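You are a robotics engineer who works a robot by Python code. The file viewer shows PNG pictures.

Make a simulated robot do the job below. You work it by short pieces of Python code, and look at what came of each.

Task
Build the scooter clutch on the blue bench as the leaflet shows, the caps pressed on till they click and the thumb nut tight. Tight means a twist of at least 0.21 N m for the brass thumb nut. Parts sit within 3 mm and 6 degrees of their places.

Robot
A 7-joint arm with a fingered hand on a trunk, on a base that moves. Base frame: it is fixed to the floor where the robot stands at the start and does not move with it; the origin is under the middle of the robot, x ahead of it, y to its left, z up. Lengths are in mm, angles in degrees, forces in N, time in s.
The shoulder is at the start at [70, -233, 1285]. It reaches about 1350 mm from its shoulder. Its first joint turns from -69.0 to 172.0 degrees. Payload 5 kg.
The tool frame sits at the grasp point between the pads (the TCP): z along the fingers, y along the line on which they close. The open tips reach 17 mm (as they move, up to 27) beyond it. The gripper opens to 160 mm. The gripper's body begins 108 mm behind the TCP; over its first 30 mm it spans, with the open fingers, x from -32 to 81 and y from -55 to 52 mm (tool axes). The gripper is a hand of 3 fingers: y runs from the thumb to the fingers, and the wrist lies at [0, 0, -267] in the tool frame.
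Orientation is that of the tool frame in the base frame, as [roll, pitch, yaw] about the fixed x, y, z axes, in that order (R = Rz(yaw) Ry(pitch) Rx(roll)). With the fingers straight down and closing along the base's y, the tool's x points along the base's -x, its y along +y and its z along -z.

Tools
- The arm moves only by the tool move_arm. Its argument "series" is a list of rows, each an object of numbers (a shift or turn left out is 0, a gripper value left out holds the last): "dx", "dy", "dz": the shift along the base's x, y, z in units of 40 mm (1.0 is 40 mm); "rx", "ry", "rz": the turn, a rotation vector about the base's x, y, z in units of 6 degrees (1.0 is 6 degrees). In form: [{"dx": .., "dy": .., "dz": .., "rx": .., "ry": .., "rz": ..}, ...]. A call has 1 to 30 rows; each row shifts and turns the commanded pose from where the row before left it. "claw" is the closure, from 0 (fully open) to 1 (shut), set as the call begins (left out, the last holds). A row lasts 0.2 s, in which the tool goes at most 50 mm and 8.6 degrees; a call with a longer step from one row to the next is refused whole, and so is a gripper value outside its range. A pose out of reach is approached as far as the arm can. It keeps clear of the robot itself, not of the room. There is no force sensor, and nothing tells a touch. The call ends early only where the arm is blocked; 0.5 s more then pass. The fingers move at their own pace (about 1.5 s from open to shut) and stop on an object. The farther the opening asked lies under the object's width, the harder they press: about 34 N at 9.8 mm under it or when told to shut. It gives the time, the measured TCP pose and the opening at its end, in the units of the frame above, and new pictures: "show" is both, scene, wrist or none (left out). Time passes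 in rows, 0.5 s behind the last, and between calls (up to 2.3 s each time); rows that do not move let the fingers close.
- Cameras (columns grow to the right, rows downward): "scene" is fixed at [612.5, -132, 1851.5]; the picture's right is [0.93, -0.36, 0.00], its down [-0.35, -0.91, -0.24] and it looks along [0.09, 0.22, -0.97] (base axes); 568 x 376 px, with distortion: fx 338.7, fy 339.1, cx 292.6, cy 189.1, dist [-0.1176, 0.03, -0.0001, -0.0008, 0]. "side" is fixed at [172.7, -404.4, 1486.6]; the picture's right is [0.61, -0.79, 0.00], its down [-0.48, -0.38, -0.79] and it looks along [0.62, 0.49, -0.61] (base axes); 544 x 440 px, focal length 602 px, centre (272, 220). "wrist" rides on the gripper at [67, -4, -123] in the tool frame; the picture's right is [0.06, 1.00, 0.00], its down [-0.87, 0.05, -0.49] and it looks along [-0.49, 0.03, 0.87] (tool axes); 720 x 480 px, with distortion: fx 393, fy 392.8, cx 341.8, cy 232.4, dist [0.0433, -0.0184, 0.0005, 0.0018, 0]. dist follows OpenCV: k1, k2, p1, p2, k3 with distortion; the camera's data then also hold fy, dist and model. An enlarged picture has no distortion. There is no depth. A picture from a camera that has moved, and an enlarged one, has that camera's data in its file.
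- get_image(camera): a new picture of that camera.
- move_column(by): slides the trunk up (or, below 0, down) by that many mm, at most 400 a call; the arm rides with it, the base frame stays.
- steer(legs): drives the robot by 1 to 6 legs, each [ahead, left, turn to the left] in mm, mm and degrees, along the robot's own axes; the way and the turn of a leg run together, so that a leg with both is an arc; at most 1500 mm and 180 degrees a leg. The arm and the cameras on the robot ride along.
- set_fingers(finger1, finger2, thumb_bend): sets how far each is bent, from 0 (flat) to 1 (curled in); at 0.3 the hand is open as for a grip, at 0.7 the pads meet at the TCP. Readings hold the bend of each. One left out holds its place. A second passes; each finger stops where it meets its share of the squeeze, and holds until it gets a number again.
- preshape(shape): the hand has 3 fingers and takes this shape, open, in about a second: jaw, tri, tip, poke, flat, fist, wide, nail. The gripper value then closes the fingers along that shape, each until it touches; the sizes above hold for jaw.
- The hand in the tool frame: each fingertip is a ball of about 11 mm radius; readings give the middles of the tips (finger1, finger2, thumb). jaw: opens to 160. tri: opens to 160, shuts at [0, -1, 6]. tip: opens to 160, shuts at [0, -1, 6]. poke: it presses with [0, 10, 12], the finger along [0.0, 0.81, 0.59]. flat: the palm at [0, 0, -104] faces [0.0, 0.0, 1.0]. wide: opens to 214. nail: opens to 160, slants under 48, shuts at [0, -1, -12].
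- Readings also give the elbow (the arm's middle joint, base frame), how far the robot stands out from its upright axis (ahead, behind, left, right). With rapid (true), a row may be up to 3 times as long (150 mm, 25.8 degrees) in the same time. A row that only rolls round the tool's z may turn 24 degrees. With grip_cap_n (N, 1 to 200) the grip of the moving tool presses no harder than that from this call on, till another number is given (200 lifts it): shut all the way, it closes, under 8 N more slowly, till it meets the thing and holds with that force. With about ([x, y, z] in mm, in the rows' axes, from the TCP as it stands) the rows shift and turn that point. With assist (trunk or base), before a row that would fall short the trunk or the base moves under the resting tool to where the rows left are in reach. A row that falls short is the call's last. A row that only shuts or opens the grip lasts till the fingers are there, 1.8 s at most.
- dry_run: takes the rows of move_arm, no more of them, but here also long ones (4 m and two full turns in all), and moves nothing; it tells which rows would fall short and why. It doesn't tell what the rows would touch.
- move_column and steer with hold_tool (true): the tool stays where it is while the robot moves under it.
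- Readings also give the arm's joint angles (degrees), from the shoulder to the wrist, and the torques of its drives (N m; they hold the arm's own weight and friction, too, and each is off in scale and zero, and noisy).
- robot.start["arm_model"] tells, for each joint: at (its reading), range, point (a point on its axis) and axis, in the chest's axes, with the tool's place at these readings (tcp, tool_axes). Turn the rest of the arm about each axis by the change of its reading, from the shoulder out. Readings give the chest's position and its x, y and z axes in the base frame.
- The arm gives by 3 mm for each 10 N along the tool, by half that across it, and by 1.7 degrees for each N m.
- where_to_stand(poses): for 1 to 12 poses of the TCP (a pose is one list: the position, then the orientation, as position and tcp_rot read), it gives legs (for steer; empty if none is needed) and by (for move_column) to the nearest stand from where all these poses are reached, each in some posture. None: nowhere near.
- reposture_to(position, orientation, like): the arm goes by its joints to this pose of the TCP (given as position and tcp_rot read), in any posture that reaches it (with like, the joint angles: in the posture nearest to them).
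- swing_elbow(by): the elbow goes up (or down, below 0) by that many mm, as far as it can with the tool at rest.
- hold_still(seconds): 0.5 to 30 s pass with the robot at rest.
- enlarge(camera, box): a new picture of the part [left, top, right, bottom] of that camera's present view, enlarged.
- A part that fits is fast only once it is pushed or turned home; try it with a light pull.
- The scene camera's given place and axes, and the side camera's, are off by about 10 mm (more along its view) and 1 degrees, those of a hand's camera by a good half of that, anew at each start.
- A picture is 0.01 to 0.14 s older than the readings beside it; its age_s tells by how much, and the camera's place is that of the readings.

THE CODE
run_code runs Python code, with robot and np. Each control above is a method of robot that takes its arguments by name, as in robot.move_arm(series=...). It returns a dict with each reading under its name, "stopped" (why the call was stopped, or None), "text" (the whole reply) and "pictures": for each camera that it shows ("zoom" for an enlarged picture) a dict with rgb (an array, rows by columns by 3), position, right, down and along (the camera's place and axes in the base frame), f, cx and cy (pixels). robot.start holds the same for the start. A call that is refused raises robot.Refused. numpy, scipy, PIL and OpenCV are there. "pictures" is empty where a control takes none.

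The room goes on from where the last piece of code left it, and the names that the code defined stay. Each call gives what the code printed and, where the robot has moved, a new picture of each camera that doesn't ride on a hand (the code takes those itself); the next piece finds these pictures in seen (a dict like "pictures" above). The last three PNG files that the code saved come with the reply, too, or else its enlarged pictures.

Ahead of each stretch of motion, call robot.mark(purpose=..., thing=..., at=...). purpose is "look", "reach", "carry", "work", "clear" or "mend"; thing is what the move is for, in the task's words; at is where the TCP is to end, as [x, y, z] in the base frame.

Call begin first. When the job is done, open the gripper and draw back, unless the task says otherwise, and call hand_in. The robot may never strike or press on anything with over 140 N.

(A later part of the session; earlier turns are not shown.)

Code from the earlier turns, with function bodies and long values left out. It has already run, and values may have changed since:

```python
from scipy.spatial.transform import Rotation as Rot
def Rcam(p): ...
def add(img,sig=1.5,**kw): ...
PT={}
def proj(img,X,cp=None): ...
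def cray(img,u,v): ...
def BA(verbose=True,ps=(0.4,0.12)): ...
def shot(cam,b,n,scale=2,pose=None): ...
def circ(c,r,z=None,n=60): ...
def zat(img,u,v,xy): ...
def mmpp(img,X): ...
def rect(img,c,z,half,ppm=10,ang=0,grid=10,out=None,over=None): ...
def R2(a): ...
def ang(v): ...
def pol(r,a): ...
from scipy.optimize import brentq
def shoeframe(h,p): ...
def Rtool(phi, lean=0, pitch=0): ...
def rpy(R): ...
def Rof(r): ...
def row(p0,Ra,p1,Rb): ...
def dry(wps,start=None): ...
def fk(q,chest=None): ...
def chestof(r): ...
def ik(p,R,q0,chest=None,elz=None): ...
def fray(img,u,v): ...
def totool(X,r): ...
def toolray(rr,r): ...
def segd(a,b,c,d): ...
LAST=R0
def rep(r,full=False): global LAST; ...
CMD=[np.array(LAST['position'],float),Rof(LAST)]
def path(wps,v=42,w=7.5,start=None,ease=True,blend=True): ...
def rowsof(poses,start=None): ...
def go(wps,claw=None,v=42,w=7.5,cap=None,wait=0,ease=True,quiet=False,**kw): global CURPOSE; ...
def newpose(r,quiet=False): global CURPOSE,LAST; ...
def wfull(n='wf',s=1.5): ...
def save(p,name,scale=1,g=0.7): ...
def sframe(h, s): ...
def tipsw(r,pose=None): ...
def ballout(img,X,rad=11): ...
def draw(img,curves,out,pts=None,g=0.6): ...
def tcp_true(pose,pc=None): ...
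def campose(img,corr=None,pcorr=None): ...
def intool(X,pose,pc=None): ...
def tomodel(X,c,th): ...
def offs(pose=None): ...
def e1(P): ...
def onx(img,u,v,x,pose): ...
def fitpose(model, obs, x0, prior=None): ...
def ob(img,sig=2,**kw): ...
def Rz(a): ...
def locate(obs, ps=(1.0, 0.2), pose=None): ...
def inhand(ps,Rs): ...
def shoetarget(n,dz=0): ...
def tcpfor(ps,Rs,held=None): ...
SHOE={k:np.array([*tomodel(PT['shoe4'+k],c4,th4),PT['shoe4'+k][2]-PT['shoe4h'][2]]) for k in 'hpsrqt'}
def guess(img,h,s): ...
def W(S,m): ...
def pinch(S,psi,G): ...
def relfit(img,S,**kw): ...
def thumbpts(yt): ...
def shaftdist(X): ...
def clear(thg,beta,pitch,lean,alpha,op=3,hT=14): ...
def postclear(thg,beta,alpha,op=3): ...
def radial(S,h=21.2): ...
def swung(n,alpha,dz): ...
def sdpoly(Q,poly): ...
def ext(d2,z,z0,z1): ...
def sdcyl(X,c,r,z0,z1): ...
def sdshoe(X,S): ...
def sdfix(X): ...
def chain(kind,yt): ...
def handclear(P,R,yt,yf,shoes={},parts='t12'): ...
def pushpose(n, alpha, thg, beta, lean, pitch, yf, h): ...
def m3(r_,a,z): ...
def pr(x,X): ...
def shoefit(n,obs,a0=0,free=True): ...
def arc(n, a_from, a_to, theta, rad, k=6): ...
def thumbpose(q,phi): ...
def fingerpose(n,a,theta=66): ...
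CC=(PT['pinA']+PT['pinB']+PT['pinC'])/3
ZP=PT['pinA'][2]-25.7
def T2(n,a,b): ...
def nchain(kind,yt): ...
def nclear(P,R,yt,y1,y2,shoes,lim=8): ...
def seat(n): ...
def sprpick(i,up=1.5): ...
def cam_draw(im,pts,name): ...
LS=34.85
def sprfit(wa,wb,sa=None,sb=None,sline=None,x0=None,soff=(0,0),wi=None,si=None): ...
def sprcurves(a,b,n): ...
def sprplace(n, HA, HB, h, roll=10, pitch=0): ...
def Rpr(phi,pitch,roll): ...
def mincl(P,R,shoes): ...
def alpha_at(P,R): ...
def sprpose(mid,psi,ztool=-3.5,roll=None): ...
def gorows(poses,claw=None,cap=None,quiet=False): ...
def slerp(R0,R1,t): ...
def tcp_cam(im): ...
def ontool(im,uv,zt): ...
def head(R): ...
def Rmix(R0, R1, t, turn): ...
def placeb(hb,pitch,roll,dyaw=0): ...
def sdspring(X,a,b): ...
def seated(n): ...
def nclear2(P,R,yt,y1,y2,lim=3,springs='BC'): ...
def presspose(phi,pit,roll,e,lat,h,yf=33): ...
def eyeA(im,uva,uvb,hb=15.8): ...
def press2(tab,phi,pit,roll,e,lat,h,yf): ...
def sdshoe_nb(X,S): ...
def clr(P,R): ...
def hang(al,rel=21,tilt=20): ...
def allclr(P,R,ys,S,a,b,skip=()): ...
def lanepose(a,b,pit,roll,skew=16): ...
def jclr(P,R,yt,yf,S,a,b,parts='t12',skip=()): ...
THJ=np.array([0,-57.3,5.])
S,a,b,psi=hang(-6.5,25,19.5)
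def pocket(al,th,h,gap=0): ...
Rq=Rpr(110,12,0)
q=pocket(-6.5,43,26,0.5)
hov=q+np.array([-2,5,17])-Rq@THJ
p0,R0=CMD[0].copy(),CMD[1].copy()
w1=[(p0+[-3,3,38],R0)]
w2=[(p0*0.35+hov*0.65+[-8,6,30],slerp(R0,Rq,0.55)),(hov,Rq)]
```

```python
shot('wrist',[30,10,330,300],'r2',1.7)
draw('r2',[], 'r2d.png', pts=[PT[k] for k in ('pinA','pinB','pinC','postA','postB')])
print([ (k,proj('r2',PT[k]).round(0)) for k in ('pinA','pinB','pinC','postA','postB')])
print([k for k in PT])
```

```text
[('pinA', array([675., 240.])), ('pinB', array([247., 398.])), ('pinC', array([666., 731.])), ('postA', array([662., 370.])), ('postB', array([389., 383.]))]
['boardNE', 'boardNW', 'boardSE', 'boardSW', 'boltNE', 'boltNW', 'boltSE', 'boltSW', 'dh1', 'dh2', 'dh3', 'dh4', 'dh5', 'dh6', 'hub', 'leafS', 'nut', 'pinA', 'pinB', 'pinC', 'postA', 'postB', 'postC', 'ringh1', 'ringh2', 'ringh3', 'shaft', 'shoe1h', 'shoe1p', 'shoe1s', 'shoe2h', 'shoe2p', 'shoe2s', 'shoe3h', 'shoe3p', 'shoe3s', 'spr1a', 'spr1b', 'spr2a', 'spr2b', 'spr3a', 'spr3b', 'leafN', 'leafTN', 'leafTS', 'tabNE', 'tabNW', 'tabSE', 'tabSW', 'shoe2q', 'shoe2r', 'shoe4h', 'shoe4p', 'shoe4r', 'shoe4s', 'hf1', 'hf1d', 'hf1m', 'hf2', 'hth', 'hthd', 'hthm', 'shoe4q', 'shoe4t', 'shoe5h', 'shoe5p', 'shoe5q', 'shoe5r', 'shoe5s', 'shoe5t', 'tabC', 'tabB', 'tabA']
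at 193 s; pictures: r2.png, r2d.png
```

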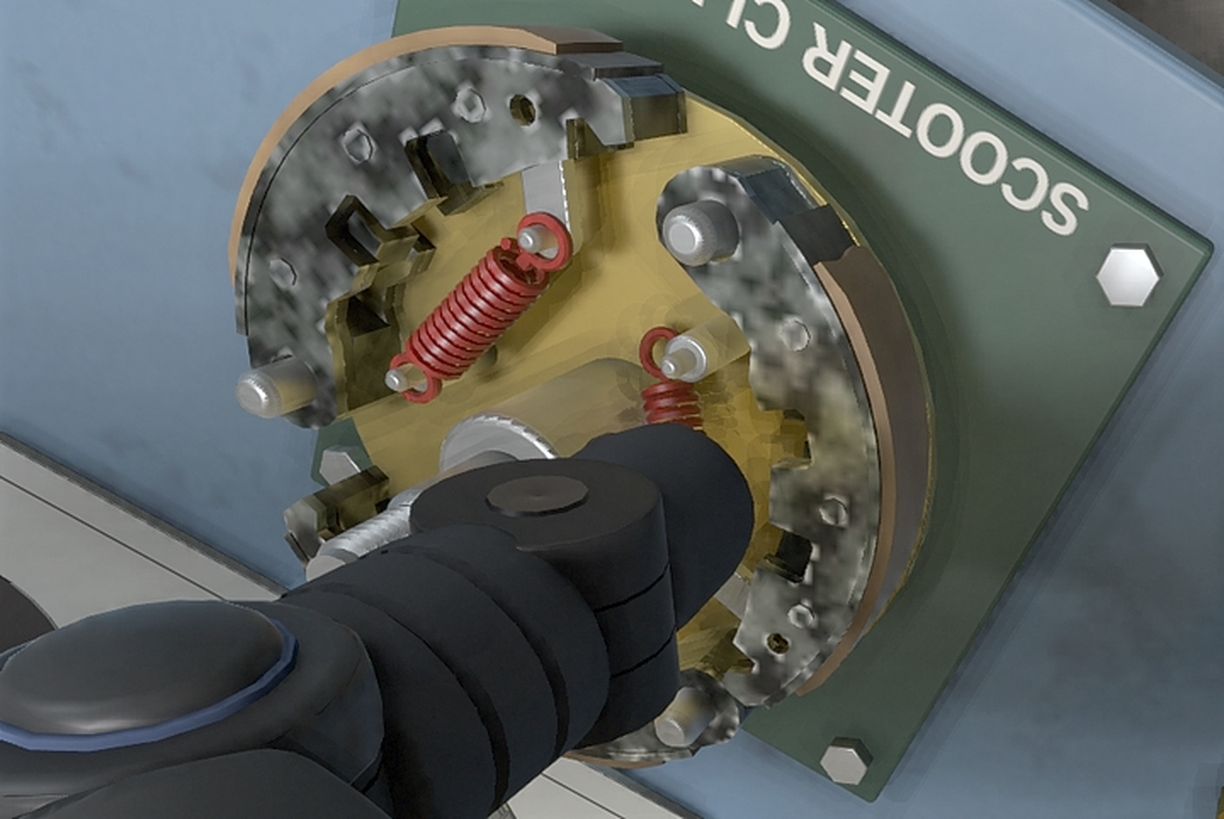

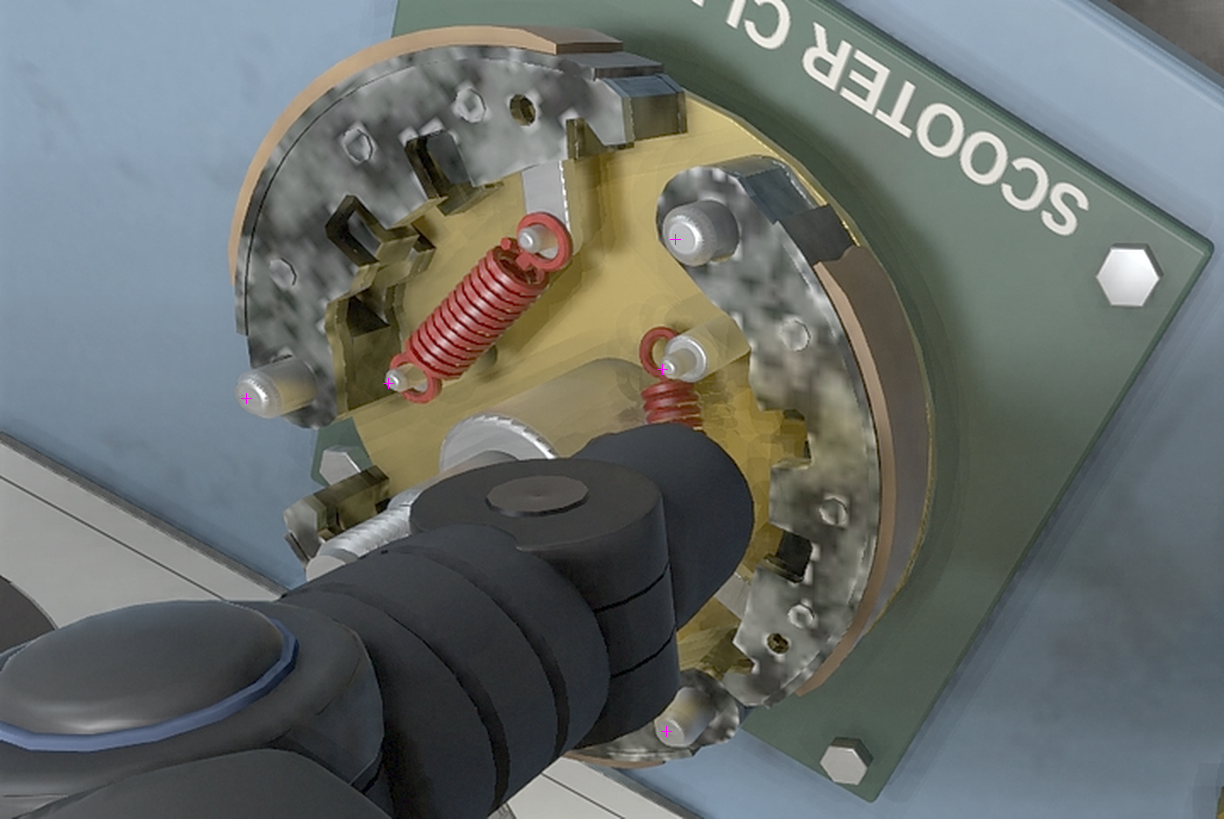

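```python
locate(ob('r2',2,pinA=(682,238),pinB=(252,398),pinC=(671,732),postA=(668,368),postB=(393,381))+ob('r2',4,boltNW=(1127,277),boltNE=(845,762)))
Pt,Rt=tcp_cam('r2'); off=Pt-CMD[0]; print('off',off,'thumb',Pt+Rt@THJ-(CMD[0]+CMD[1]@THJ))
SA,al=shoefit('A',ob('r2',3,s=(778,643),r=(833,511),q=(793,333),t=(800,615)),a0=-6.5)
wps=[]
for al_,h,phi in ((-6.5,26,110),(5,25.5,114),(20,24.5,120),(35,24,126),(50,24,132),(65,24,138)):
    q=pocket(al_,43,h,0.3 if al_<0 else 0); R=Rpr(phi,12,0); S,a,b,psi=hang(al_,26,19.5)
    wps.append((q-R@THJ,R)); print(al_,q,jclr(*wps[-1],-57.3,55.7,S,a,b))
```

```text
locate [ 0.69 -0.83 -0.14 -0.03 -0.02 -0.01] res [-0.17 -0.01 -0.28 -0.36  0.22 -0.45  0.1   0.18  0.38  0.48 -0.53  0.02 -0.76  0.35]
true-cmd (array([ 0.1 , -1.26, -1.94]), array([-0.12, -0.06, -0.11]))
off [ 0.22 -1.38 -0.48] thumb [ 0.11 -1.4  -0.35]
fit rms 0.11 max 0.23 dx [ 0.21 -0.2  -0.01 -0.02  0.05 -0.2 ] sd [0.81 0.32 0.49 0.89 0.88 0.71]
shoe A alpha -6.7 hole-pin [ 0.28 -0.05] z 0.03 tilt [ 0.04 -0.04] tab-post 34.01 lining r max 54.6
-6.5 [673.5  156.35 860.02] {'tA': 0.3, 'tpost': 1.5, 'tsA': 2.6, 'tshaft': 3.0, 'tplate': 14.5}
5 [671.06 162.19 859.52] {'tA': -0.0, 'tsA': 2.4, 'tpost': 4.4, 'tshaft': 9.7, 'tplate': 14.0}
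20 [666.8  168.41 858.52] {'tA': 0.0, 'tsA': 1.2, 'tpost': 6.1, 'tplate': 13.0, 'tpin': 16.9}
35 [660.75 173.69 858.02] {'tA': 0.0, 'tsA': 0.6, 'tpost': 10.2, 'tplate': 12.5, 'tpin': 16.8}
50 [653.23 177.38 858.02] {'tA': -0.0, 'tsA': 0.6, 'tplate': 12.5, 'tpost': 15.4, 'tpin': 16.8}
65 [645.02 178.99 858.02] {'tA': 0.0, 'tsA': 0.6, 'tplate': 13.7, 'tpin': 16.8, 'tpost': 20.4}
at 193 s; pictures: none, as the robot has not moved
```

```python
w=[(P-off,R) for P,R in wps]
robot.mark(purpose='mend',thing='shoe with the hanging spring',at=[float(x) for x in w[-1][0]])
P0,R0=w[0]; c0=CMD[0].copy()
rows=[(c0+(P0-c0)*t,R0) for t in (0.3,0.62,0.87,1.0)]+path(w[1:],v=4.5,w=3,start=w[0])
print(len(rows)); gorows(rows)
shot('wrist',[0,0,720,480],'r3',1.7); shot('side',[150,190,290,310],'r4',2)
```

```text
18
t 197.3 pos [600.8, 219.8, 851.6] rot [-167.7, -0.2, -131.9] gap 90.2 stopped None
 q [95.5, 7.1, -124.0, 128.4, -72.3, -18.4, 78.7] tau [43.83, 0.57, 12.53, -1.67, -0.61, 0.36, -0.06]
 tips [[15.1, 55.4, 6.7], [-15.3, 55.6, 6.9], [0.2, -55.8, 5.0]] bend [0.47, 0.47, 0.48] elbow [778.4, -6.6, 1420.6]
  p108 read-cmd [-1.57  1.22  0.12] [-0.35 -0.09  0.1 ]
at 197 s; pictures: scene, side, r3.png, r4.png
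```

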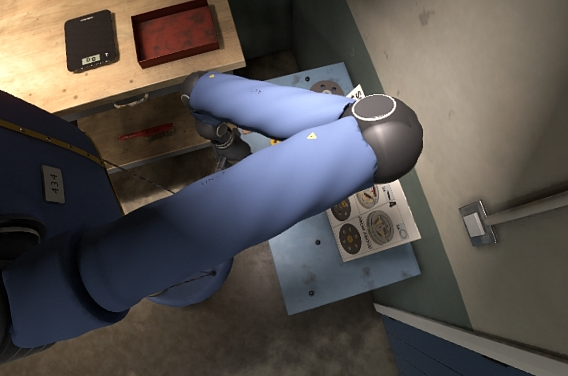

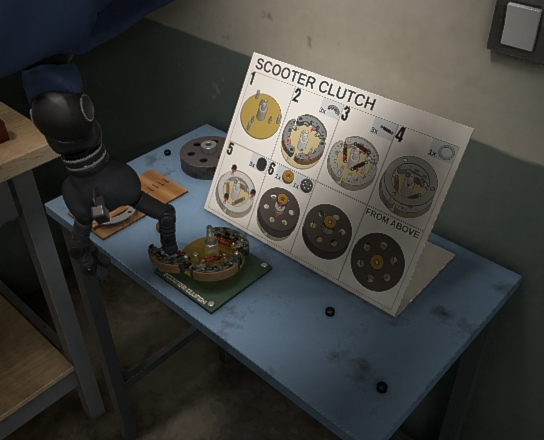

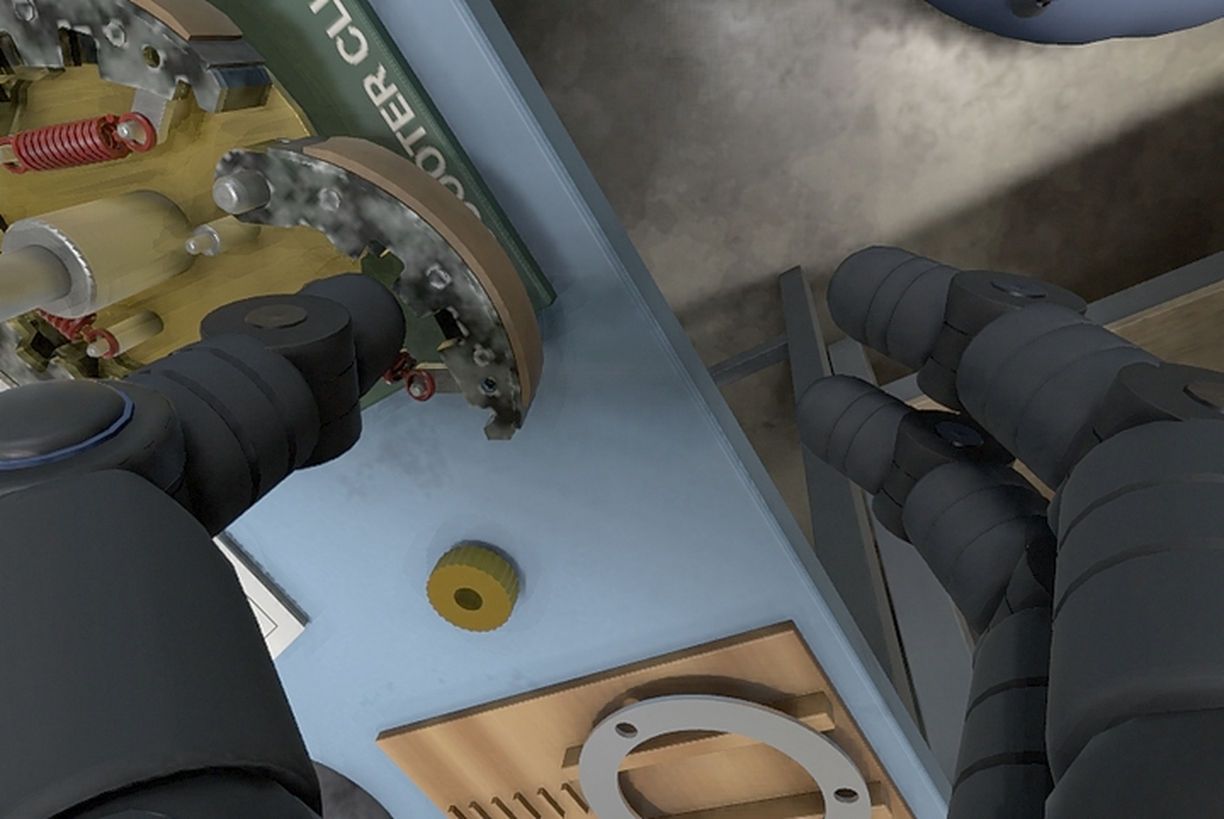

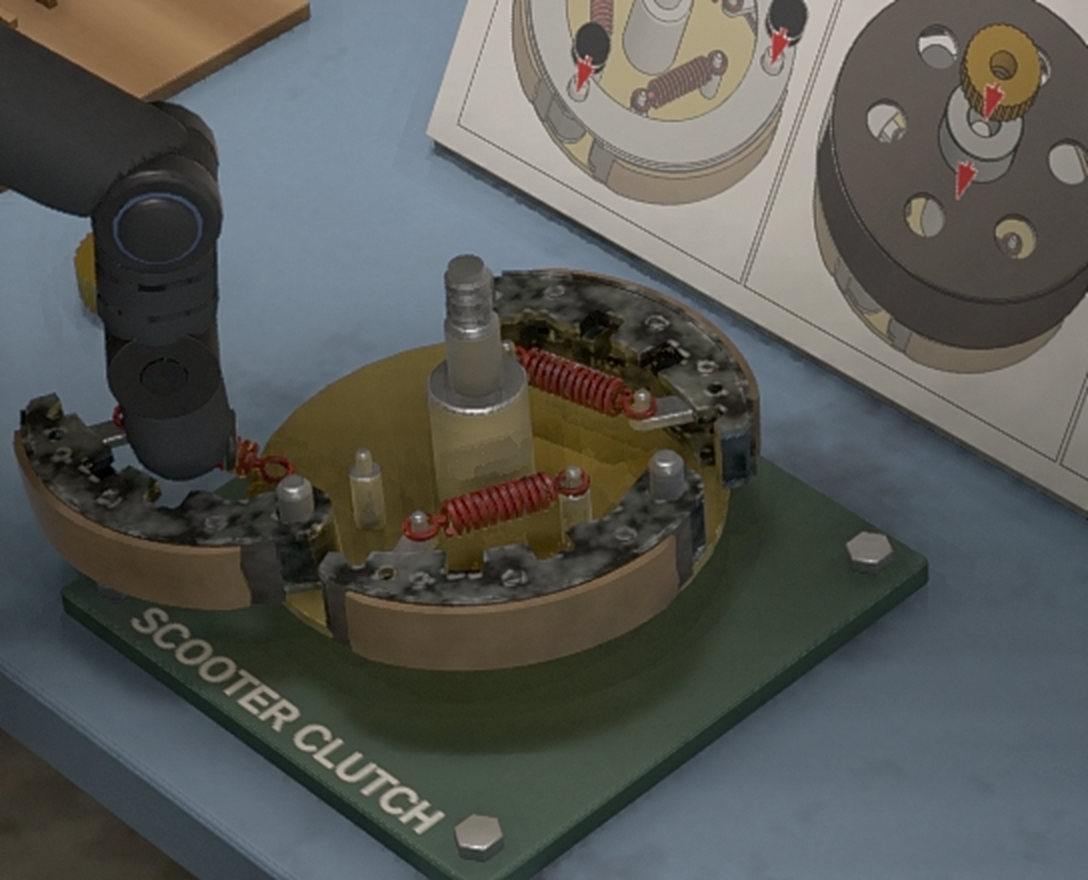

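```python
shot('wrist',[60,50,340,290],'r5',1.7); shot('side',[150,230,210,275],'r6',2)
```

```text
at 197 s; pictures: r5.png, r6.png
```

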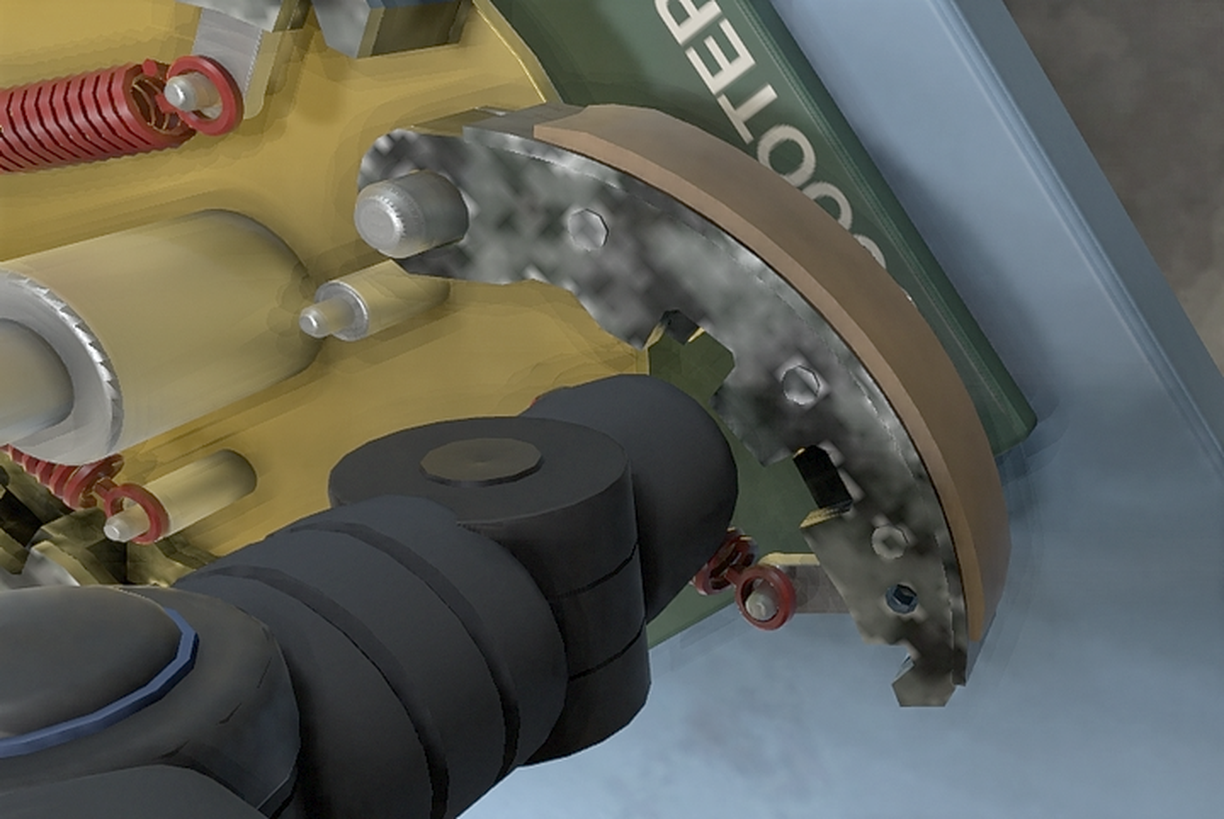

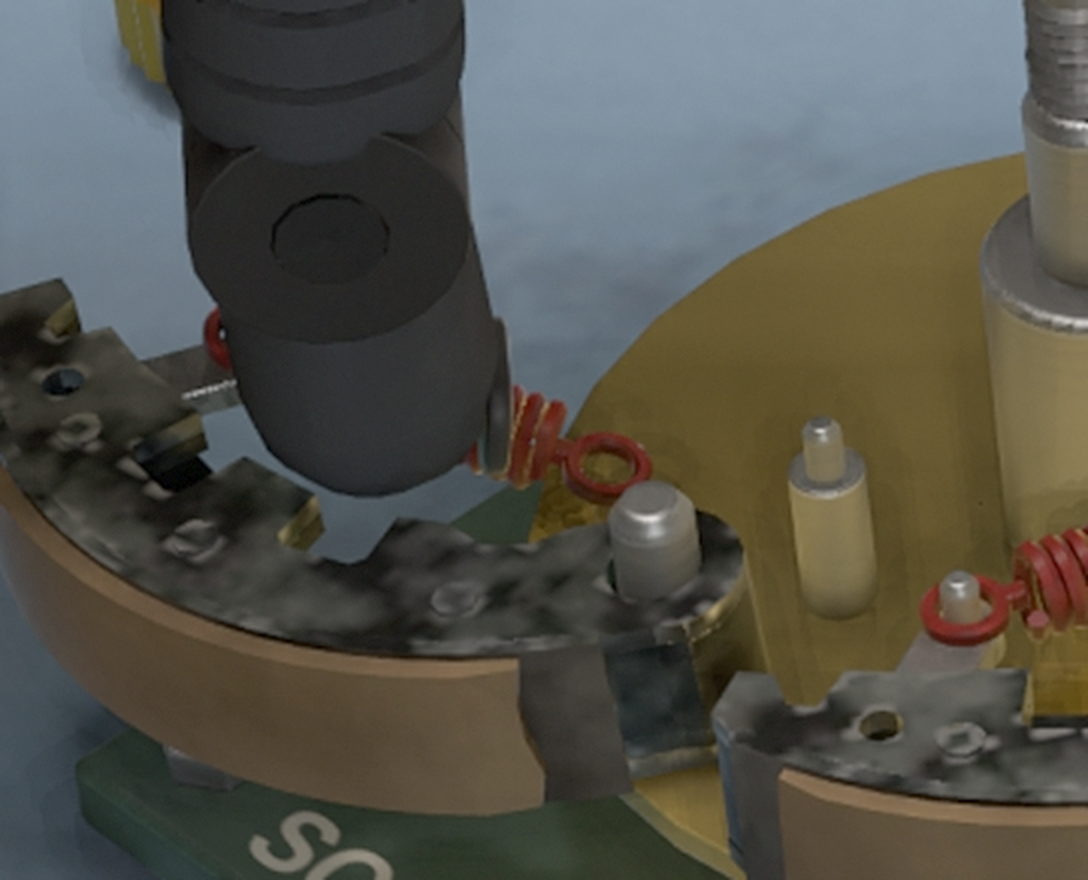

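```python
locate(ob('r5',2,pinA=(378,217),postA=(308,322),postC=(113,528)),ps=(1.5,0.15))
Pt,Rt=tcp_cam('r5'); print('off',Pt-CMD[0],'thumb',Pt+Rt@THJ)
soff=np.mean([np.array([645,497])-proj('r6',PT['pinA']),np.array([821,423])-proj('r6',PT['postA'])],0); print('soff',soff,np.array([645,497])-proj('r6',PT['pinA']))
o=ob('r5',2,s=(902,598),r=(800,385),q=(587,229),t=(890,541),p=(758,605))+[('r6',k,u-soff[0],v-soff[1],3) for k,(u,v) in dict(s=(63,380),t=(78,428),r=(192,538),q=(458,597)).items()]
ps,Rs=fitpose(SHOE,o,swung('A',68,0),prior=[10,10,4,5,5,15])
alA=(ang(Rs[:,0])-ang(PT['pinA']-CC)+180)%360-180
print('alpha',alA,'hole',ps+Rs@SHOE['h']-[0,0,ZP],'tab pin top',ps+Rs@SHOE['p']-[0,0,ZP],rpy(Rs))
S,a,b,psi=hang(alA,26,19.5)
a,b=sprfit(None,np.array([766,597]),sa=np.array([607,466]),sline=[(535,437)],x0=np.r_[a,b],soff=soff,wi='r5',si='r6')
print(a-[0,0,ZP],b-[0,0,ZP],ang(b-a),np.degrees(np.arcsin((b-a)[2]/LS)))
draw('r5',sprcurves(a,b,np.array([0,0,1.])),'r5d.png'); draw('r6',sprcurves(a,b,np.array([0,0,1.])),'r6d.png')
```

```text
locate [ 0.98  1.01 -0.19 -0.    0.01 -0.03] res [-0.19  0.94  0.5  -0.73 -0.33 -0.18]
true-cmd (array([-0.59,  2.24, -0.07]), array([-0.35, -0.08,  0.07]))
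off [-0.49 -0.53 -1.05] thumb [644.34 179.94 857.75]
soff [-3.52 -4.93] [-6.05 -6.36]
fit rms 0.49 max 1.03 dx [ 0.27  0.53 -2.17 -2.64 -0.97 -0.15] sd [0.17 0.26 1.09 0.49 1.43 0.34]
alpha 67.82240704335635 hole [643.15 147.61  17.01] tab pin top [645.39 201.47  17.2 ] [   2.42   -1.44 -129.09]
res [ 0.02 -0.11  0.01  0.02 -0.28  0.35]
[659.48 170.87   5.37] [645.37 201.22  15.1 ] 114.93840302176791 16.20320777823781
at 197 s; pictures: r5d.png, r6d.png
```

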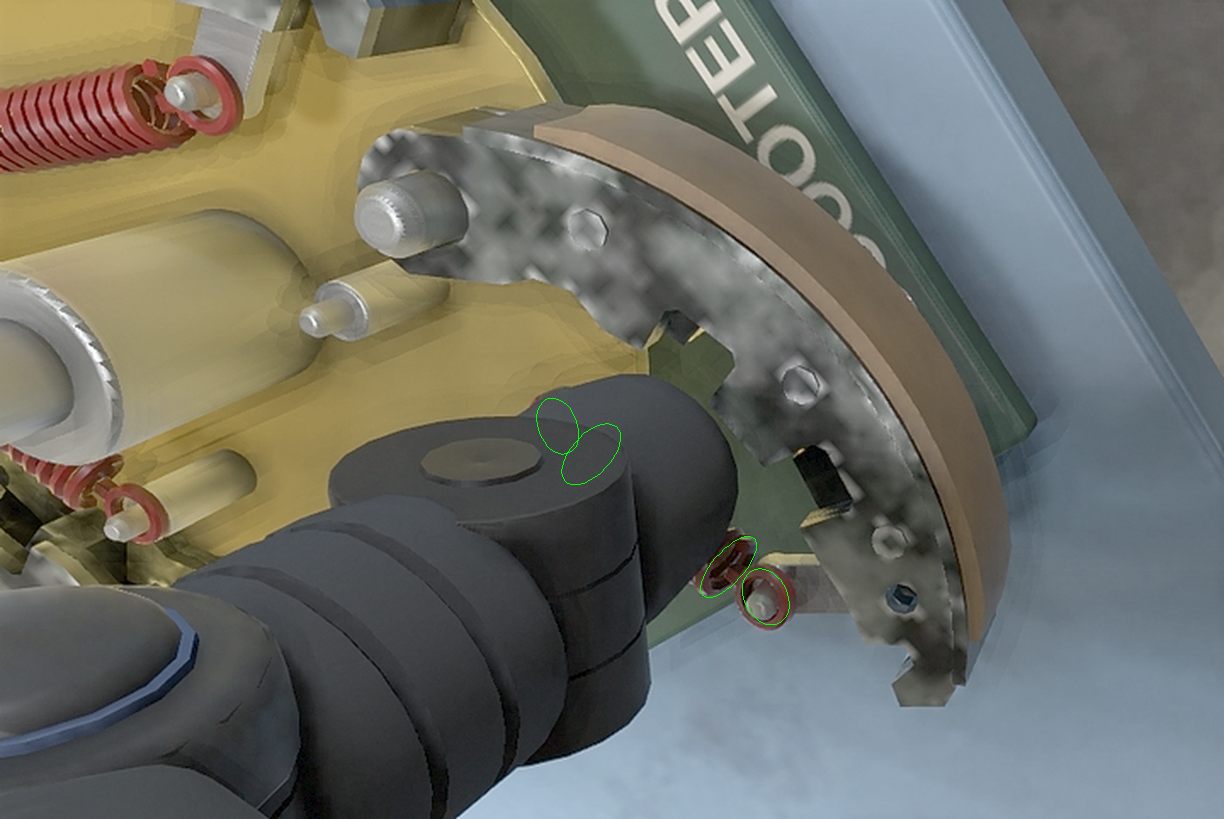

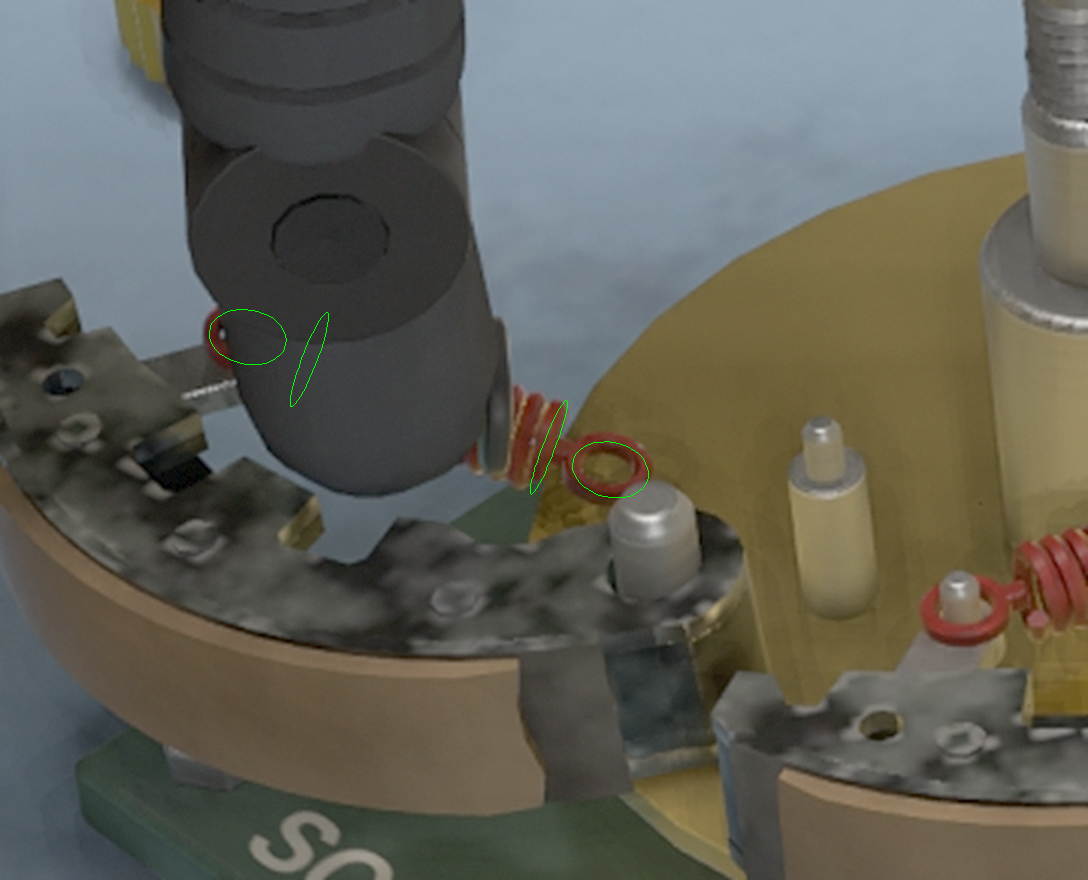

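```python
aN,bN=a.copy(),b.copy()
def state(al):
    d=al-alA; pa=PT['pinA'].copy(); f=lambda X: np.array([*(pa[:2]+R2(d)@(X-pa)[:2]),X[2]])
    a_,b_=f(aN),f(bN); a_[2]-=0.5*min(d/30,1); b_[2]-=0.3*min(d/30,1)
    return swung('A',al,-2.3),a_,b_
def grippose(et,ef,roll,xt=-3.5,xf=-13.2,zt=-3.2,zf=-3.2):
    # et: eye at the thumb, ef: eye at finger 2
    dy=np.sqrt(LS**2-(xf-xt)**2-(zf-zt)**2); A_=np.array([xt,-dy/2-0.3,zt]); B_=np.array([xf,dy/2-0.3,zf])
    d=(B_-A_)/LS; z_=np.array([0,0,1.]); z_=z_-d*(z_@d); z_/=np.linalg.norm(z_); T=np.c_[d,np.cross(z_,d),z_]
    u=(ef-et)/np.linalg.norm(ef-et); dn=np.array([0,0,-1.]); dn=dn-u*(dn@u); dn/=np.linalg.norm(dn)
    R=Rot.from_rotvec(u*np.radians(roll)).as_matrix()@np.c_[u,np.cross(dn,u),dn]@T.T
    return (et+ef)/2-R@((A_+B_)/2),R
for al in (90,100,110):
    S,a,b=state(al); print('alpha',al,a-[0,0,ZP],b-[0,0,ZP],ang(b-a))
    for nm,(et,ef) in (('std',(a,b)),('rev',(b,a))):
        for roll in (-5,0,5,10):
            P,R=grippose(et,ef,roll); print('  ',nm,roll,round(head(R)),allclr(P,R,(-32,30.5,30.5),S,None,None))
```

```text
alpha 90 [649.24 175.33   5.  ] [624.72 198.1   14.88] 137.11599597841158
   std -5 154 {'tshaft': -11.8, '1A': -5.7, 'tpost': -2.1, 'tplate': -1.4}
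   std 0 154 {'tshaft': -8.7, '1A': -3.7, 'tplate': -1.8, '2A': -1.2}
   std 5 154 {'tshaft': -5.9, 'tplate': -2.4, '1A': -1.3, '2A': -1.2}
   std 10 154 {'tshaft': -3.9, 'tplate': -3.0, 'tpost': -2.8, 'tsC': -1.7}
   rev -5 334 {'2shaft': -4.2, '1plate': -1.2, '2plate': -1.2, 'tA': -1.0}
   rev 0 334 {'2shaft': -6.4, '2plate': -1.3, 'tA': -0.9, '1pin': 0.1}
   rev 5 334 {'2shaft': -9.6, '2plate': -1.4, 'tA': -0.8, '2post': 0.2}
   rev 10 333 {'2shaft': -13.2, '2plate': -1.5, 'tA': -1.0, '2post': -0.8}
alpha 100 [644.22 175.98   4.87] [616.12 194.15  14.8 ] 147.1159959784116
   std -5 164 {'1A': -5.8, 'tshaft': -4.2, 'tplate': -1.6, '2A': -1.1}
   std 0 164 {'1A': -3.8, 'tplate': -2.0, '2A': -1.2, 'tshaft': -0.8}
   std 5 164 {'tplate': -2.5, '1A': -1.4, '2A': -1.2, 'tpin': 1.4}
   std 10 164 {'tplate': -3.1, 'tpin': -1.1, '2A': -0.9, '1A': 0.6}
   rev -5 344 {'1plate': -1.4, '2plate': -1.4, 'tA': -1.0, '2shaft': 3.4}
   rev 0 344 {'2plate': -1.5, 'tA': -0.9, '2shaft': 0.2, '1plate': 0.8}
   rev 5 344 {'2shaft': -3.2, '2plate': -1.4, 'tA': -0.8, '2post': 2.0}
   rev 10 343 {'2shaft': -8.2, '2plate': -1.5, 'tA': -1.0, '2post': 0.5}
alpha 110 [639.17 175.75   4.87] [608.33 188.77  14.8 ] 157.11599597841155
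   std -5 174 {'1A': -5.8, 'tplate': -1.6, '2A': -1.1, 'tshaft': 1.6}
   std 0 174 {'1A': -3.8, 'tplate': -2.0, '2A': -1.2, 'tpin': 4.8}
   std 5 174 {'tplate': -2.5, '1A': -1.4, '2A': -1.2, 'tpin': 2.9}
   std 10 174 {'tplate': -3.1, '2A': -0.9, '1A': 0.6, 'tpin': 1.1}
   rev -5 354 {'2plate': -1.4, '1plate': -1.1, 'tA': -1.0, '2pin': 6.9}
   rev 0 354 {'2plate': -1.5, 'tA': -0.9, '1plate': 0.8, '2shaft': 6.6}
   rev 5 354 {'2plate': -1.4, 'tA': -0.8, '1plate': 3.0, '2shaft': 3.1}
   rev 10 353 {'2plate': -1.5, 'tA': -1.0, '2shaft': -0.8, '2post': 3.3}
at 197 s; pictures: none, as the robot has not moved
```

```python
def state2(al,psi,tilt=18):
    S,_,b_=state(al); d=np.array([*pol(np.cos(np.radians(tilt)),psi),np.sin(np.radians(tilt))]); return S,b_-d*LS,b_
for al in (68,80):
  for psi in (150,160,170,180,195):
    S,a,b=state2(al,psi); print('alpha',al,psi,a-[0,0,ZP])
    for roll in (5,10):
        P,R=grippose(a,b,roll,zf=-2.7); print('  ',roll,round(head(R)),allclr(P,R,(-32,30.5,30.5),S,None,None))
```

```text
alpha 68 150 [673.9  184.65   4.33]
   5 167 {'tC': -15.4, 'tpin': -11.3, 'tplate': -4.5, '1A': -0.7}
   10 167 {'tC': -13.6, 'tpin': -9.3, 'tplate': -5.1, '2A': -0.4}
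alpha 68 160 [676.34 189.89   4.33]
   5 177 {'tplate': -4.3, 'tC': -1.5, '1A': -0.7, '2A': -0.3}
   10 177 {'tplate': -4.5, '2A': -0.7, 'tC': 0.5, '1A': 2.2}
alpha 68 170 [677.84 195.47   4.33]
   5 187 {'tplate': -1.4, '2A': -0.3, '1A': 2.5, 'tC': 11.4}
   10 187 {'tplate': -1.0, '2A': -0.7, '1A': 5.2, 'tC': 12.5}
alpha 68 180 [678.34 201.22   4.33]
   5 197 {'2A': -0.3, '1A': 4.5, 'tplate': 5.8, '1pin': 9.8}
   10 197 {'2A': -0.7, 'tplate': 5.6, '1A': 7.2, '1pin': 11.7}
alpha 68 195 [677.21 209.8    4.33]
   5 212 {'2A': -0.3, '1pin': 7.0, '1A': 9.3, '1plate': 15.0}
   10 212 {'2A': -0.7, '1pin': 11.0, '1A': 11.8, 'tplate': 17.1}
alpha 80 150 [662.58 183.92   4.21]
   5 167 {'tpin': -12.4, 'tC': -10.8, 'tplate': -4.6, '1A': -0.8}
   10 167 {'tpin': -11.5, 'tC': -11.5, 'tplate': -5.2, '2A': -0.0}
alpha 80 160 [665.02 189.16   4.21]
   5 177 {'tplate': -4.6, 'tC': -2.8, '1A': -0.8, '2A': -0.2}
   10 177 {'tplate': -5.2, 'tC': -1.2, '2A': -0.1, '1A': 1.3}
alpha 80 170 [666.51 194.74   4.21]
   5 187 {'tplate': -1.6, '1A': -0.8, '2A': -0.4, 'tC': 11.8}
   10 187 {'tplate': -1.3, '2A': -0.8, '1A': 1.9, 'tC': 13.1}
alpha 80 180 [667.02 200.5    4.21]
   5 197 {'2A': -0.4, '1A': 1.6, 'tplate': 5.0, '1pin': 11.8}
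   10 197 {'2A': -0.8, '1A': 4.6, 'tplate': 5.6, '1pin': 12.9}
alpha 80 195 [665.89 209.07   4.21]
   5 212 {'2A': -0.4, '1A': 5.3, '1pin': 9.3, '1plate': 14.9}
   10 212 {'2A': -0.8, '1A': 7.9, '1pin': 11.5, 'tplate': 17.0}
at 197 s; pictures: none, as the robot has not moved
```

```python
th0=CMD[0]+CMD[1]@THJ; tht=Pt+Rt@THJ; offt=tht-th0; print('thumb true-cmd',offt)
tb=np.array([645.4,201.4]); r0=np.linalg.norm(tht[:2]-tb); a0_=ang(tht[:2]-tb)%360; print(r0,a0_)
w=[]
for t in np.linspace(0,1,7)[1:]:
    an=a0_+(334-a0_)*t; q=np.array([*(tb+pol(r0-1.5*min(1,2*t),an)),tht[2]-0.3]); R=Rpr(138+57*t,12,0)
    w.append((q-offt-R@THJ,R)); S,a,b=state2(alA,an-180+27,17); print(q,jclr(q-R@THJ,R,-57.3,55.7,S,a,b))
dry(w)
```

```text
thumb true-cmd [-0.45 -0.43 -0.75]
21.482241214758687 267.17603501478993
[648.43 180.64 857.45] {'tsA': 0.4, 'tA': 5.2, 'tplate': 12.8, 'tpin': 18.8, 'tpost': 20.4}
[652.22 182.09 857.45] {'tsA': 0.1, 'tA': 7.5, 'tplate': 12.5, 'tpin': 21.1, 'tpost': 21.9}
[655.57 184.2  857.45] {'tsA': -0.1, 'tA': 7.1, 'tplate': 12.5, 'tpost': 24.0, 'tpin': 24.1}
[658.7  186.49 857.45] {'tsA': -0.1, 'tA': 7.1, 'tplate': 12.6, 'tpost': 25.7, 'tpin': 27.3}
[661.33 189.34 857.45] {'tsA': -0.1, 'tA': 7.2, 'tplate': 13.0, 'tpost': 28.2, 'tpin': 30.7}
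[663.36 192.64 857.45] {'tsA': -0.1, 'tA': 7.4, 'tplate': 13.7, 'tpost': 31.4, 'tpin': 33.9}
every row is in reach
fingertips at the last pose, as now bent (base frame): [[560.0, 150.0, 832.0], [552.0, 179.0, 831.0], [661.0, 193.0, 857.0]]
at 197 s; pictures: scene, side
```

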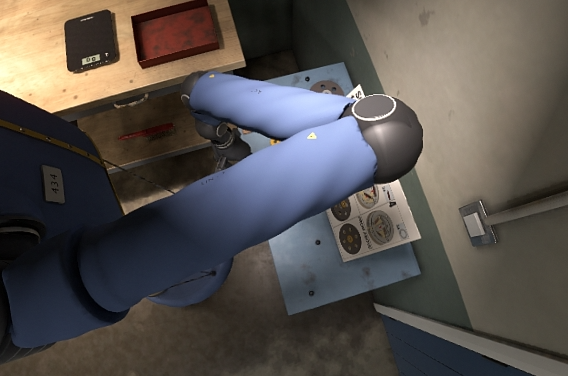

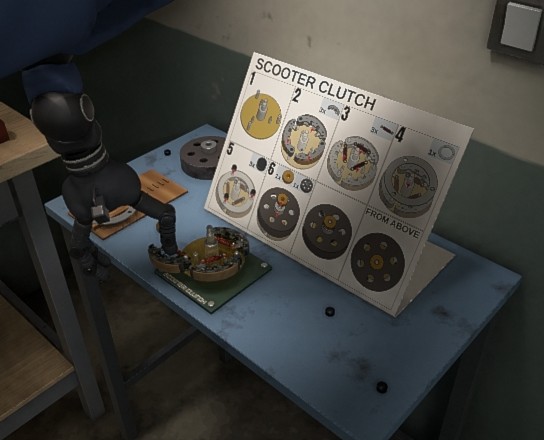

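```python
robot.mark(purpose='mend',thing='spring',at=[float(x) for x in w[-1][0]])
go(w,v=6,w=4)
shot('wrist',[0,0,720,480],'r7',1.7); shot('side',[140,210,220,275],'r8',2)
```

```text
t 201.2 pos [608.0, 179.0, 849.2] rot [-168.1, 0.3, -74.9] gap 89.1 stopped None
 q [94.0, 20.2, -125.9, 135.0, -64.1, -32.6, 12.0] tau [43.94, -0.97, 12.14, 0.03, 0.05, 0.01, 0.05]
 tips [[15.1, 55.4, 6.7], [-15.3, 55.6, 6.9], [0.3, -56.3, 4.4]] bend [0.47, 0.47, 0.47] elbow [773.7, -135.9, 1405.3]
  p109 read-cmd [-0.67  0.7  -1.98] [0.26 0.17 0.1 ]
at 201 s; pictures: scene, side, r7.png, r8.png
```

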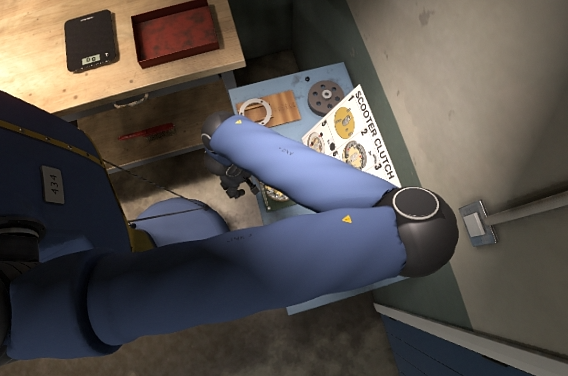

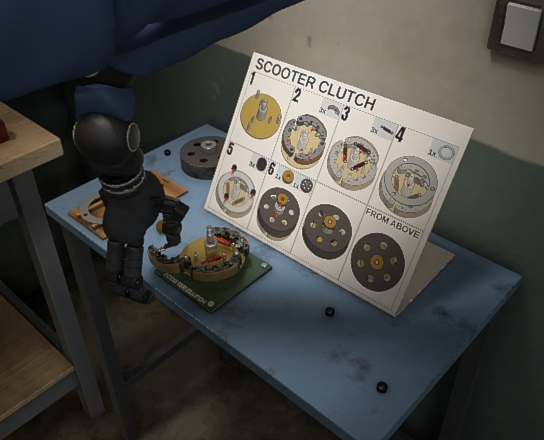

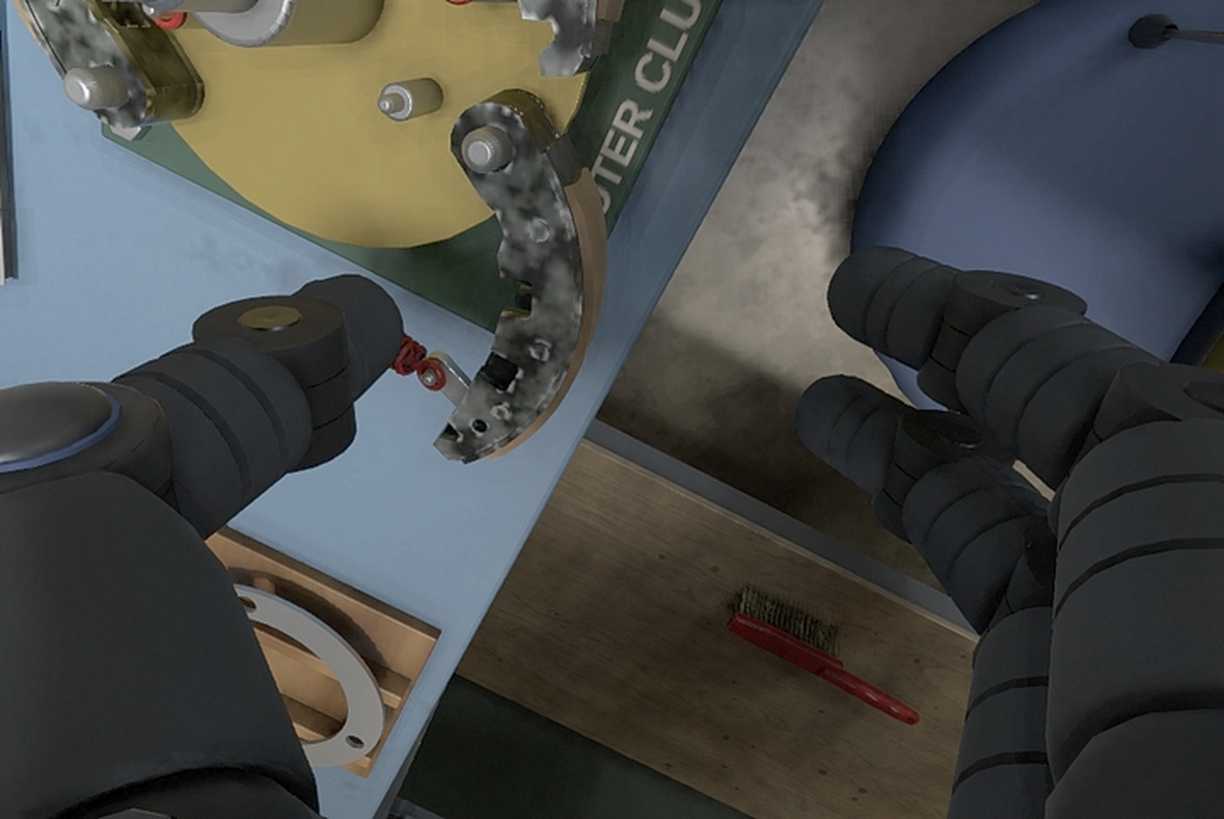

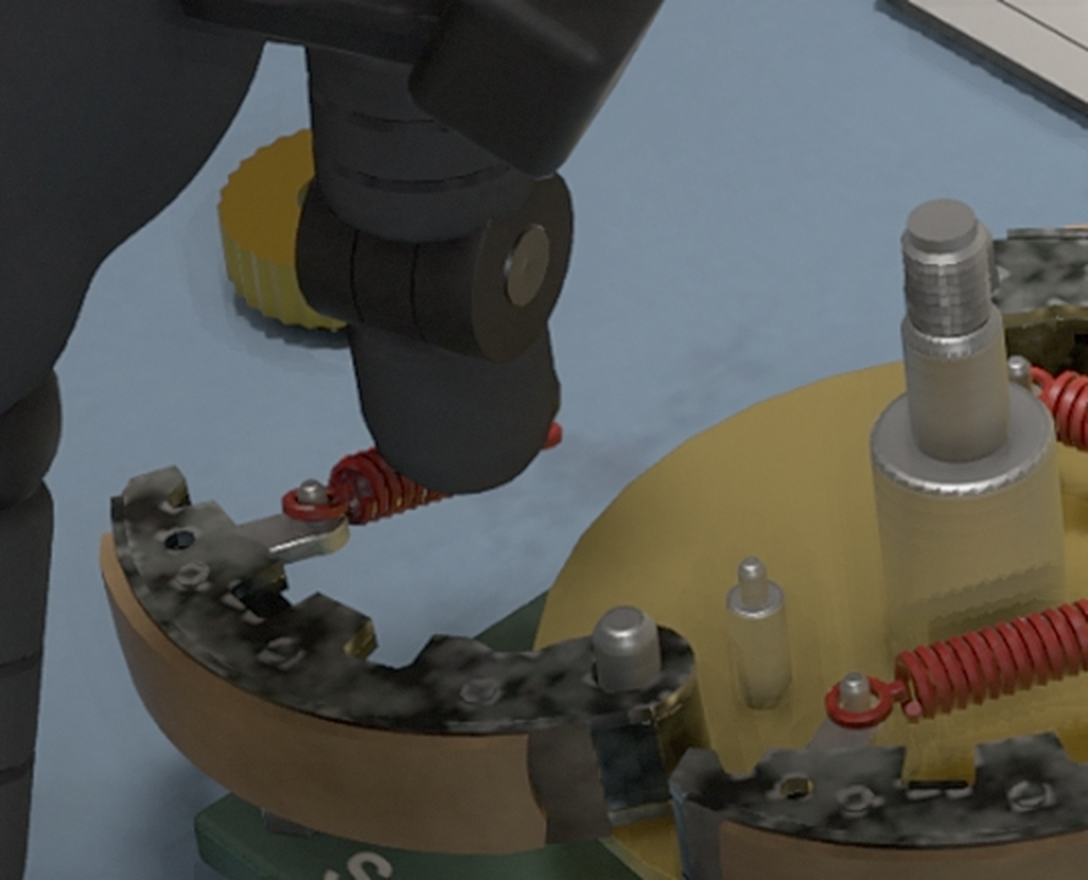

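```python
soff8=np.array([750,563])-proj('r8',PT['postA']); print(soff8, np.array([624,617])-proj('r8',PT['pinA']))
for psi in (175,180,185,190):
    S,a,b=state2(alA,psi,18); u=(b-a)/LS
    print(psi,(proj('r8',b)+soff8).round(),(proj('r8',a-u*4.2)+soff8).round(),(proj('r8',a)+soff8).round())
```

```text
[-1.51 -2.25] [ 0.11 -5.64]
175 [321. 496.] [567. 426.] [541. 433.]
180 [321. 496.] [549. 415.] [525. 423.]
185 [321. 496.] [530. 405.] [508. 415.]
190 [321. 496.] [509. 397.] [489. 407.]
at 201 s; pictures: none, as the robot has not moved
```

```python
S,a,b=state2(alA,175,18)
Pg,Rg=grippose(a,b,8,zf=-2.7); print(Pg,rpy(Rg),head(Rg),allclr(Pg,Rg,(-32,30.5,30.5),S,None,None))
p0,R0=CMD[0].copy(),CMD[1].copy(); hov=Pg+[0,0,14]
w=[(p0+[4,-1,22],slerp(R0,Rg,0.1)),(p0*0.35+hov*0.65+[0,0,28],slerp(R0,Rg,0.6)),(hov,Rg)]
for P,R in path(w,v=14,w=4.5):
    print(P,jclr(P,R,-57.3,55.7,S,a,b),allclr(P,R,(-33,31,31),S,a,b))
dry(w)
```

```text
[662.47 191.25 841.38] [159.71  -2.14 -77.24] 191.96733717289757 {'2A': -0.5, 'tplate': 2.0, '1A': 5.0, '1pin': 11.4}
[609.75 178.03 857.14] {'tsA': 4.9, 'tA': 11.0, 'tplate': 19.0, 'tpost': 33.0, 'tpin': 35.8} {'tA': 12.9, 'tsA': 17.2, 'tpin': 27.6, '1A': 27.9}
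[611.92 177.49 869.05] {'tsA': 15.0, 'tA': 19.1, 'tplate': 28.6, 'tpost': 36.0, 'tpin': 38.1} {'tA': 24.0, 'tsA': 26.2, '1A': 30.4, 'tpin': 31.1}
[617.52 178.77 874.55] {'tsA': 18.6, 'tA': 24.5, 'tplate': 30.8, 'tpost': 38.7, 'tC': 39.1} {'tA': 26.9, 'tsA': 28.7, '1A': 30.5, '2A': 31.6}
[624.95 181.03 876.64] {'tsA': 18.8, 'tA': 29.0, 'tplate': 29.2, 'tC': 34.2, 'tpin': 36.4} {'tA': 26.6, 'tsA': 27.2, '1A': 29.3, '2A': 30.1}
[632.38 183.29 878.74] {'tsA': 19.4, 'tplate': 27.7, 'tC': 30.4, 'tpin': 32.7, '1A': 33.5} {'tsA': 27.4, 'tA': 28.2, '1A': 30.6, '2A': 30.8}
[639.81 185.55 880.83] {'tsA': 21.6, 'tplate': 26.6, 'tC': 27.5, 'tpin': 28.9, '1A': 31.5} {'tsA': 29.4, 'tA': 31.6, '1pin': 32.3, '2A': 33.5}
[646.38 187.37 878.06] {'tsA': 19.5, 'tplate': 21.2, 'tC': 23.1, 'tpin': 25.5, '1A': 28.0} {'tsA': 26.9, 'tpin': 28.7, '1pin': 28.9, 'tC': 31.1}
[652.02 188.73 870.1 ] {'tplate': 12.1, 'tsA': 15.1, 'tC': 19.3, '1A': 21.2, 'tpin': 22.4} {'tsA': 19.4, 'tC': 22.1, '1pin': 22.5, 'tpin': 22.9}
[657.67 190.09 862.15] {'tplate': 6.7, '1A': 14.6, '2A': 15.6, 'tsA': 15.9, 'tC': 17.8} {'tsA': 12.3, '1pin': 17.7, 'tC': 17.9, '2A': 19.2}
[661.06 190.91 857.37] {'tplate': 6.7, '1A': 10.9, '2A': 11.5, 'tC': 17.8, 'tsA': 18.7} {'tsA': 10.1, 'tplate': 15.2, '2A': 15.3, '1pin': 16.3}
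[662.47 191.25 855.38] {'tplate': 7.2, '1A': 9.5, '2A': 9.8, 'tC': 17.7, 'tsA': 20.3} {'tsA': 8.4, 'tplate': 12.9, '2A': 13.2, '2sA': 14.6}
every row is in reach
fingertips at the last pose, as now bent (base frame): [[612.0, 165.0, 868.0], [605.0, 195.0, 866.0], [712.0, 202.0, 831.0]]
at 201 s; pictures: scene, side
```

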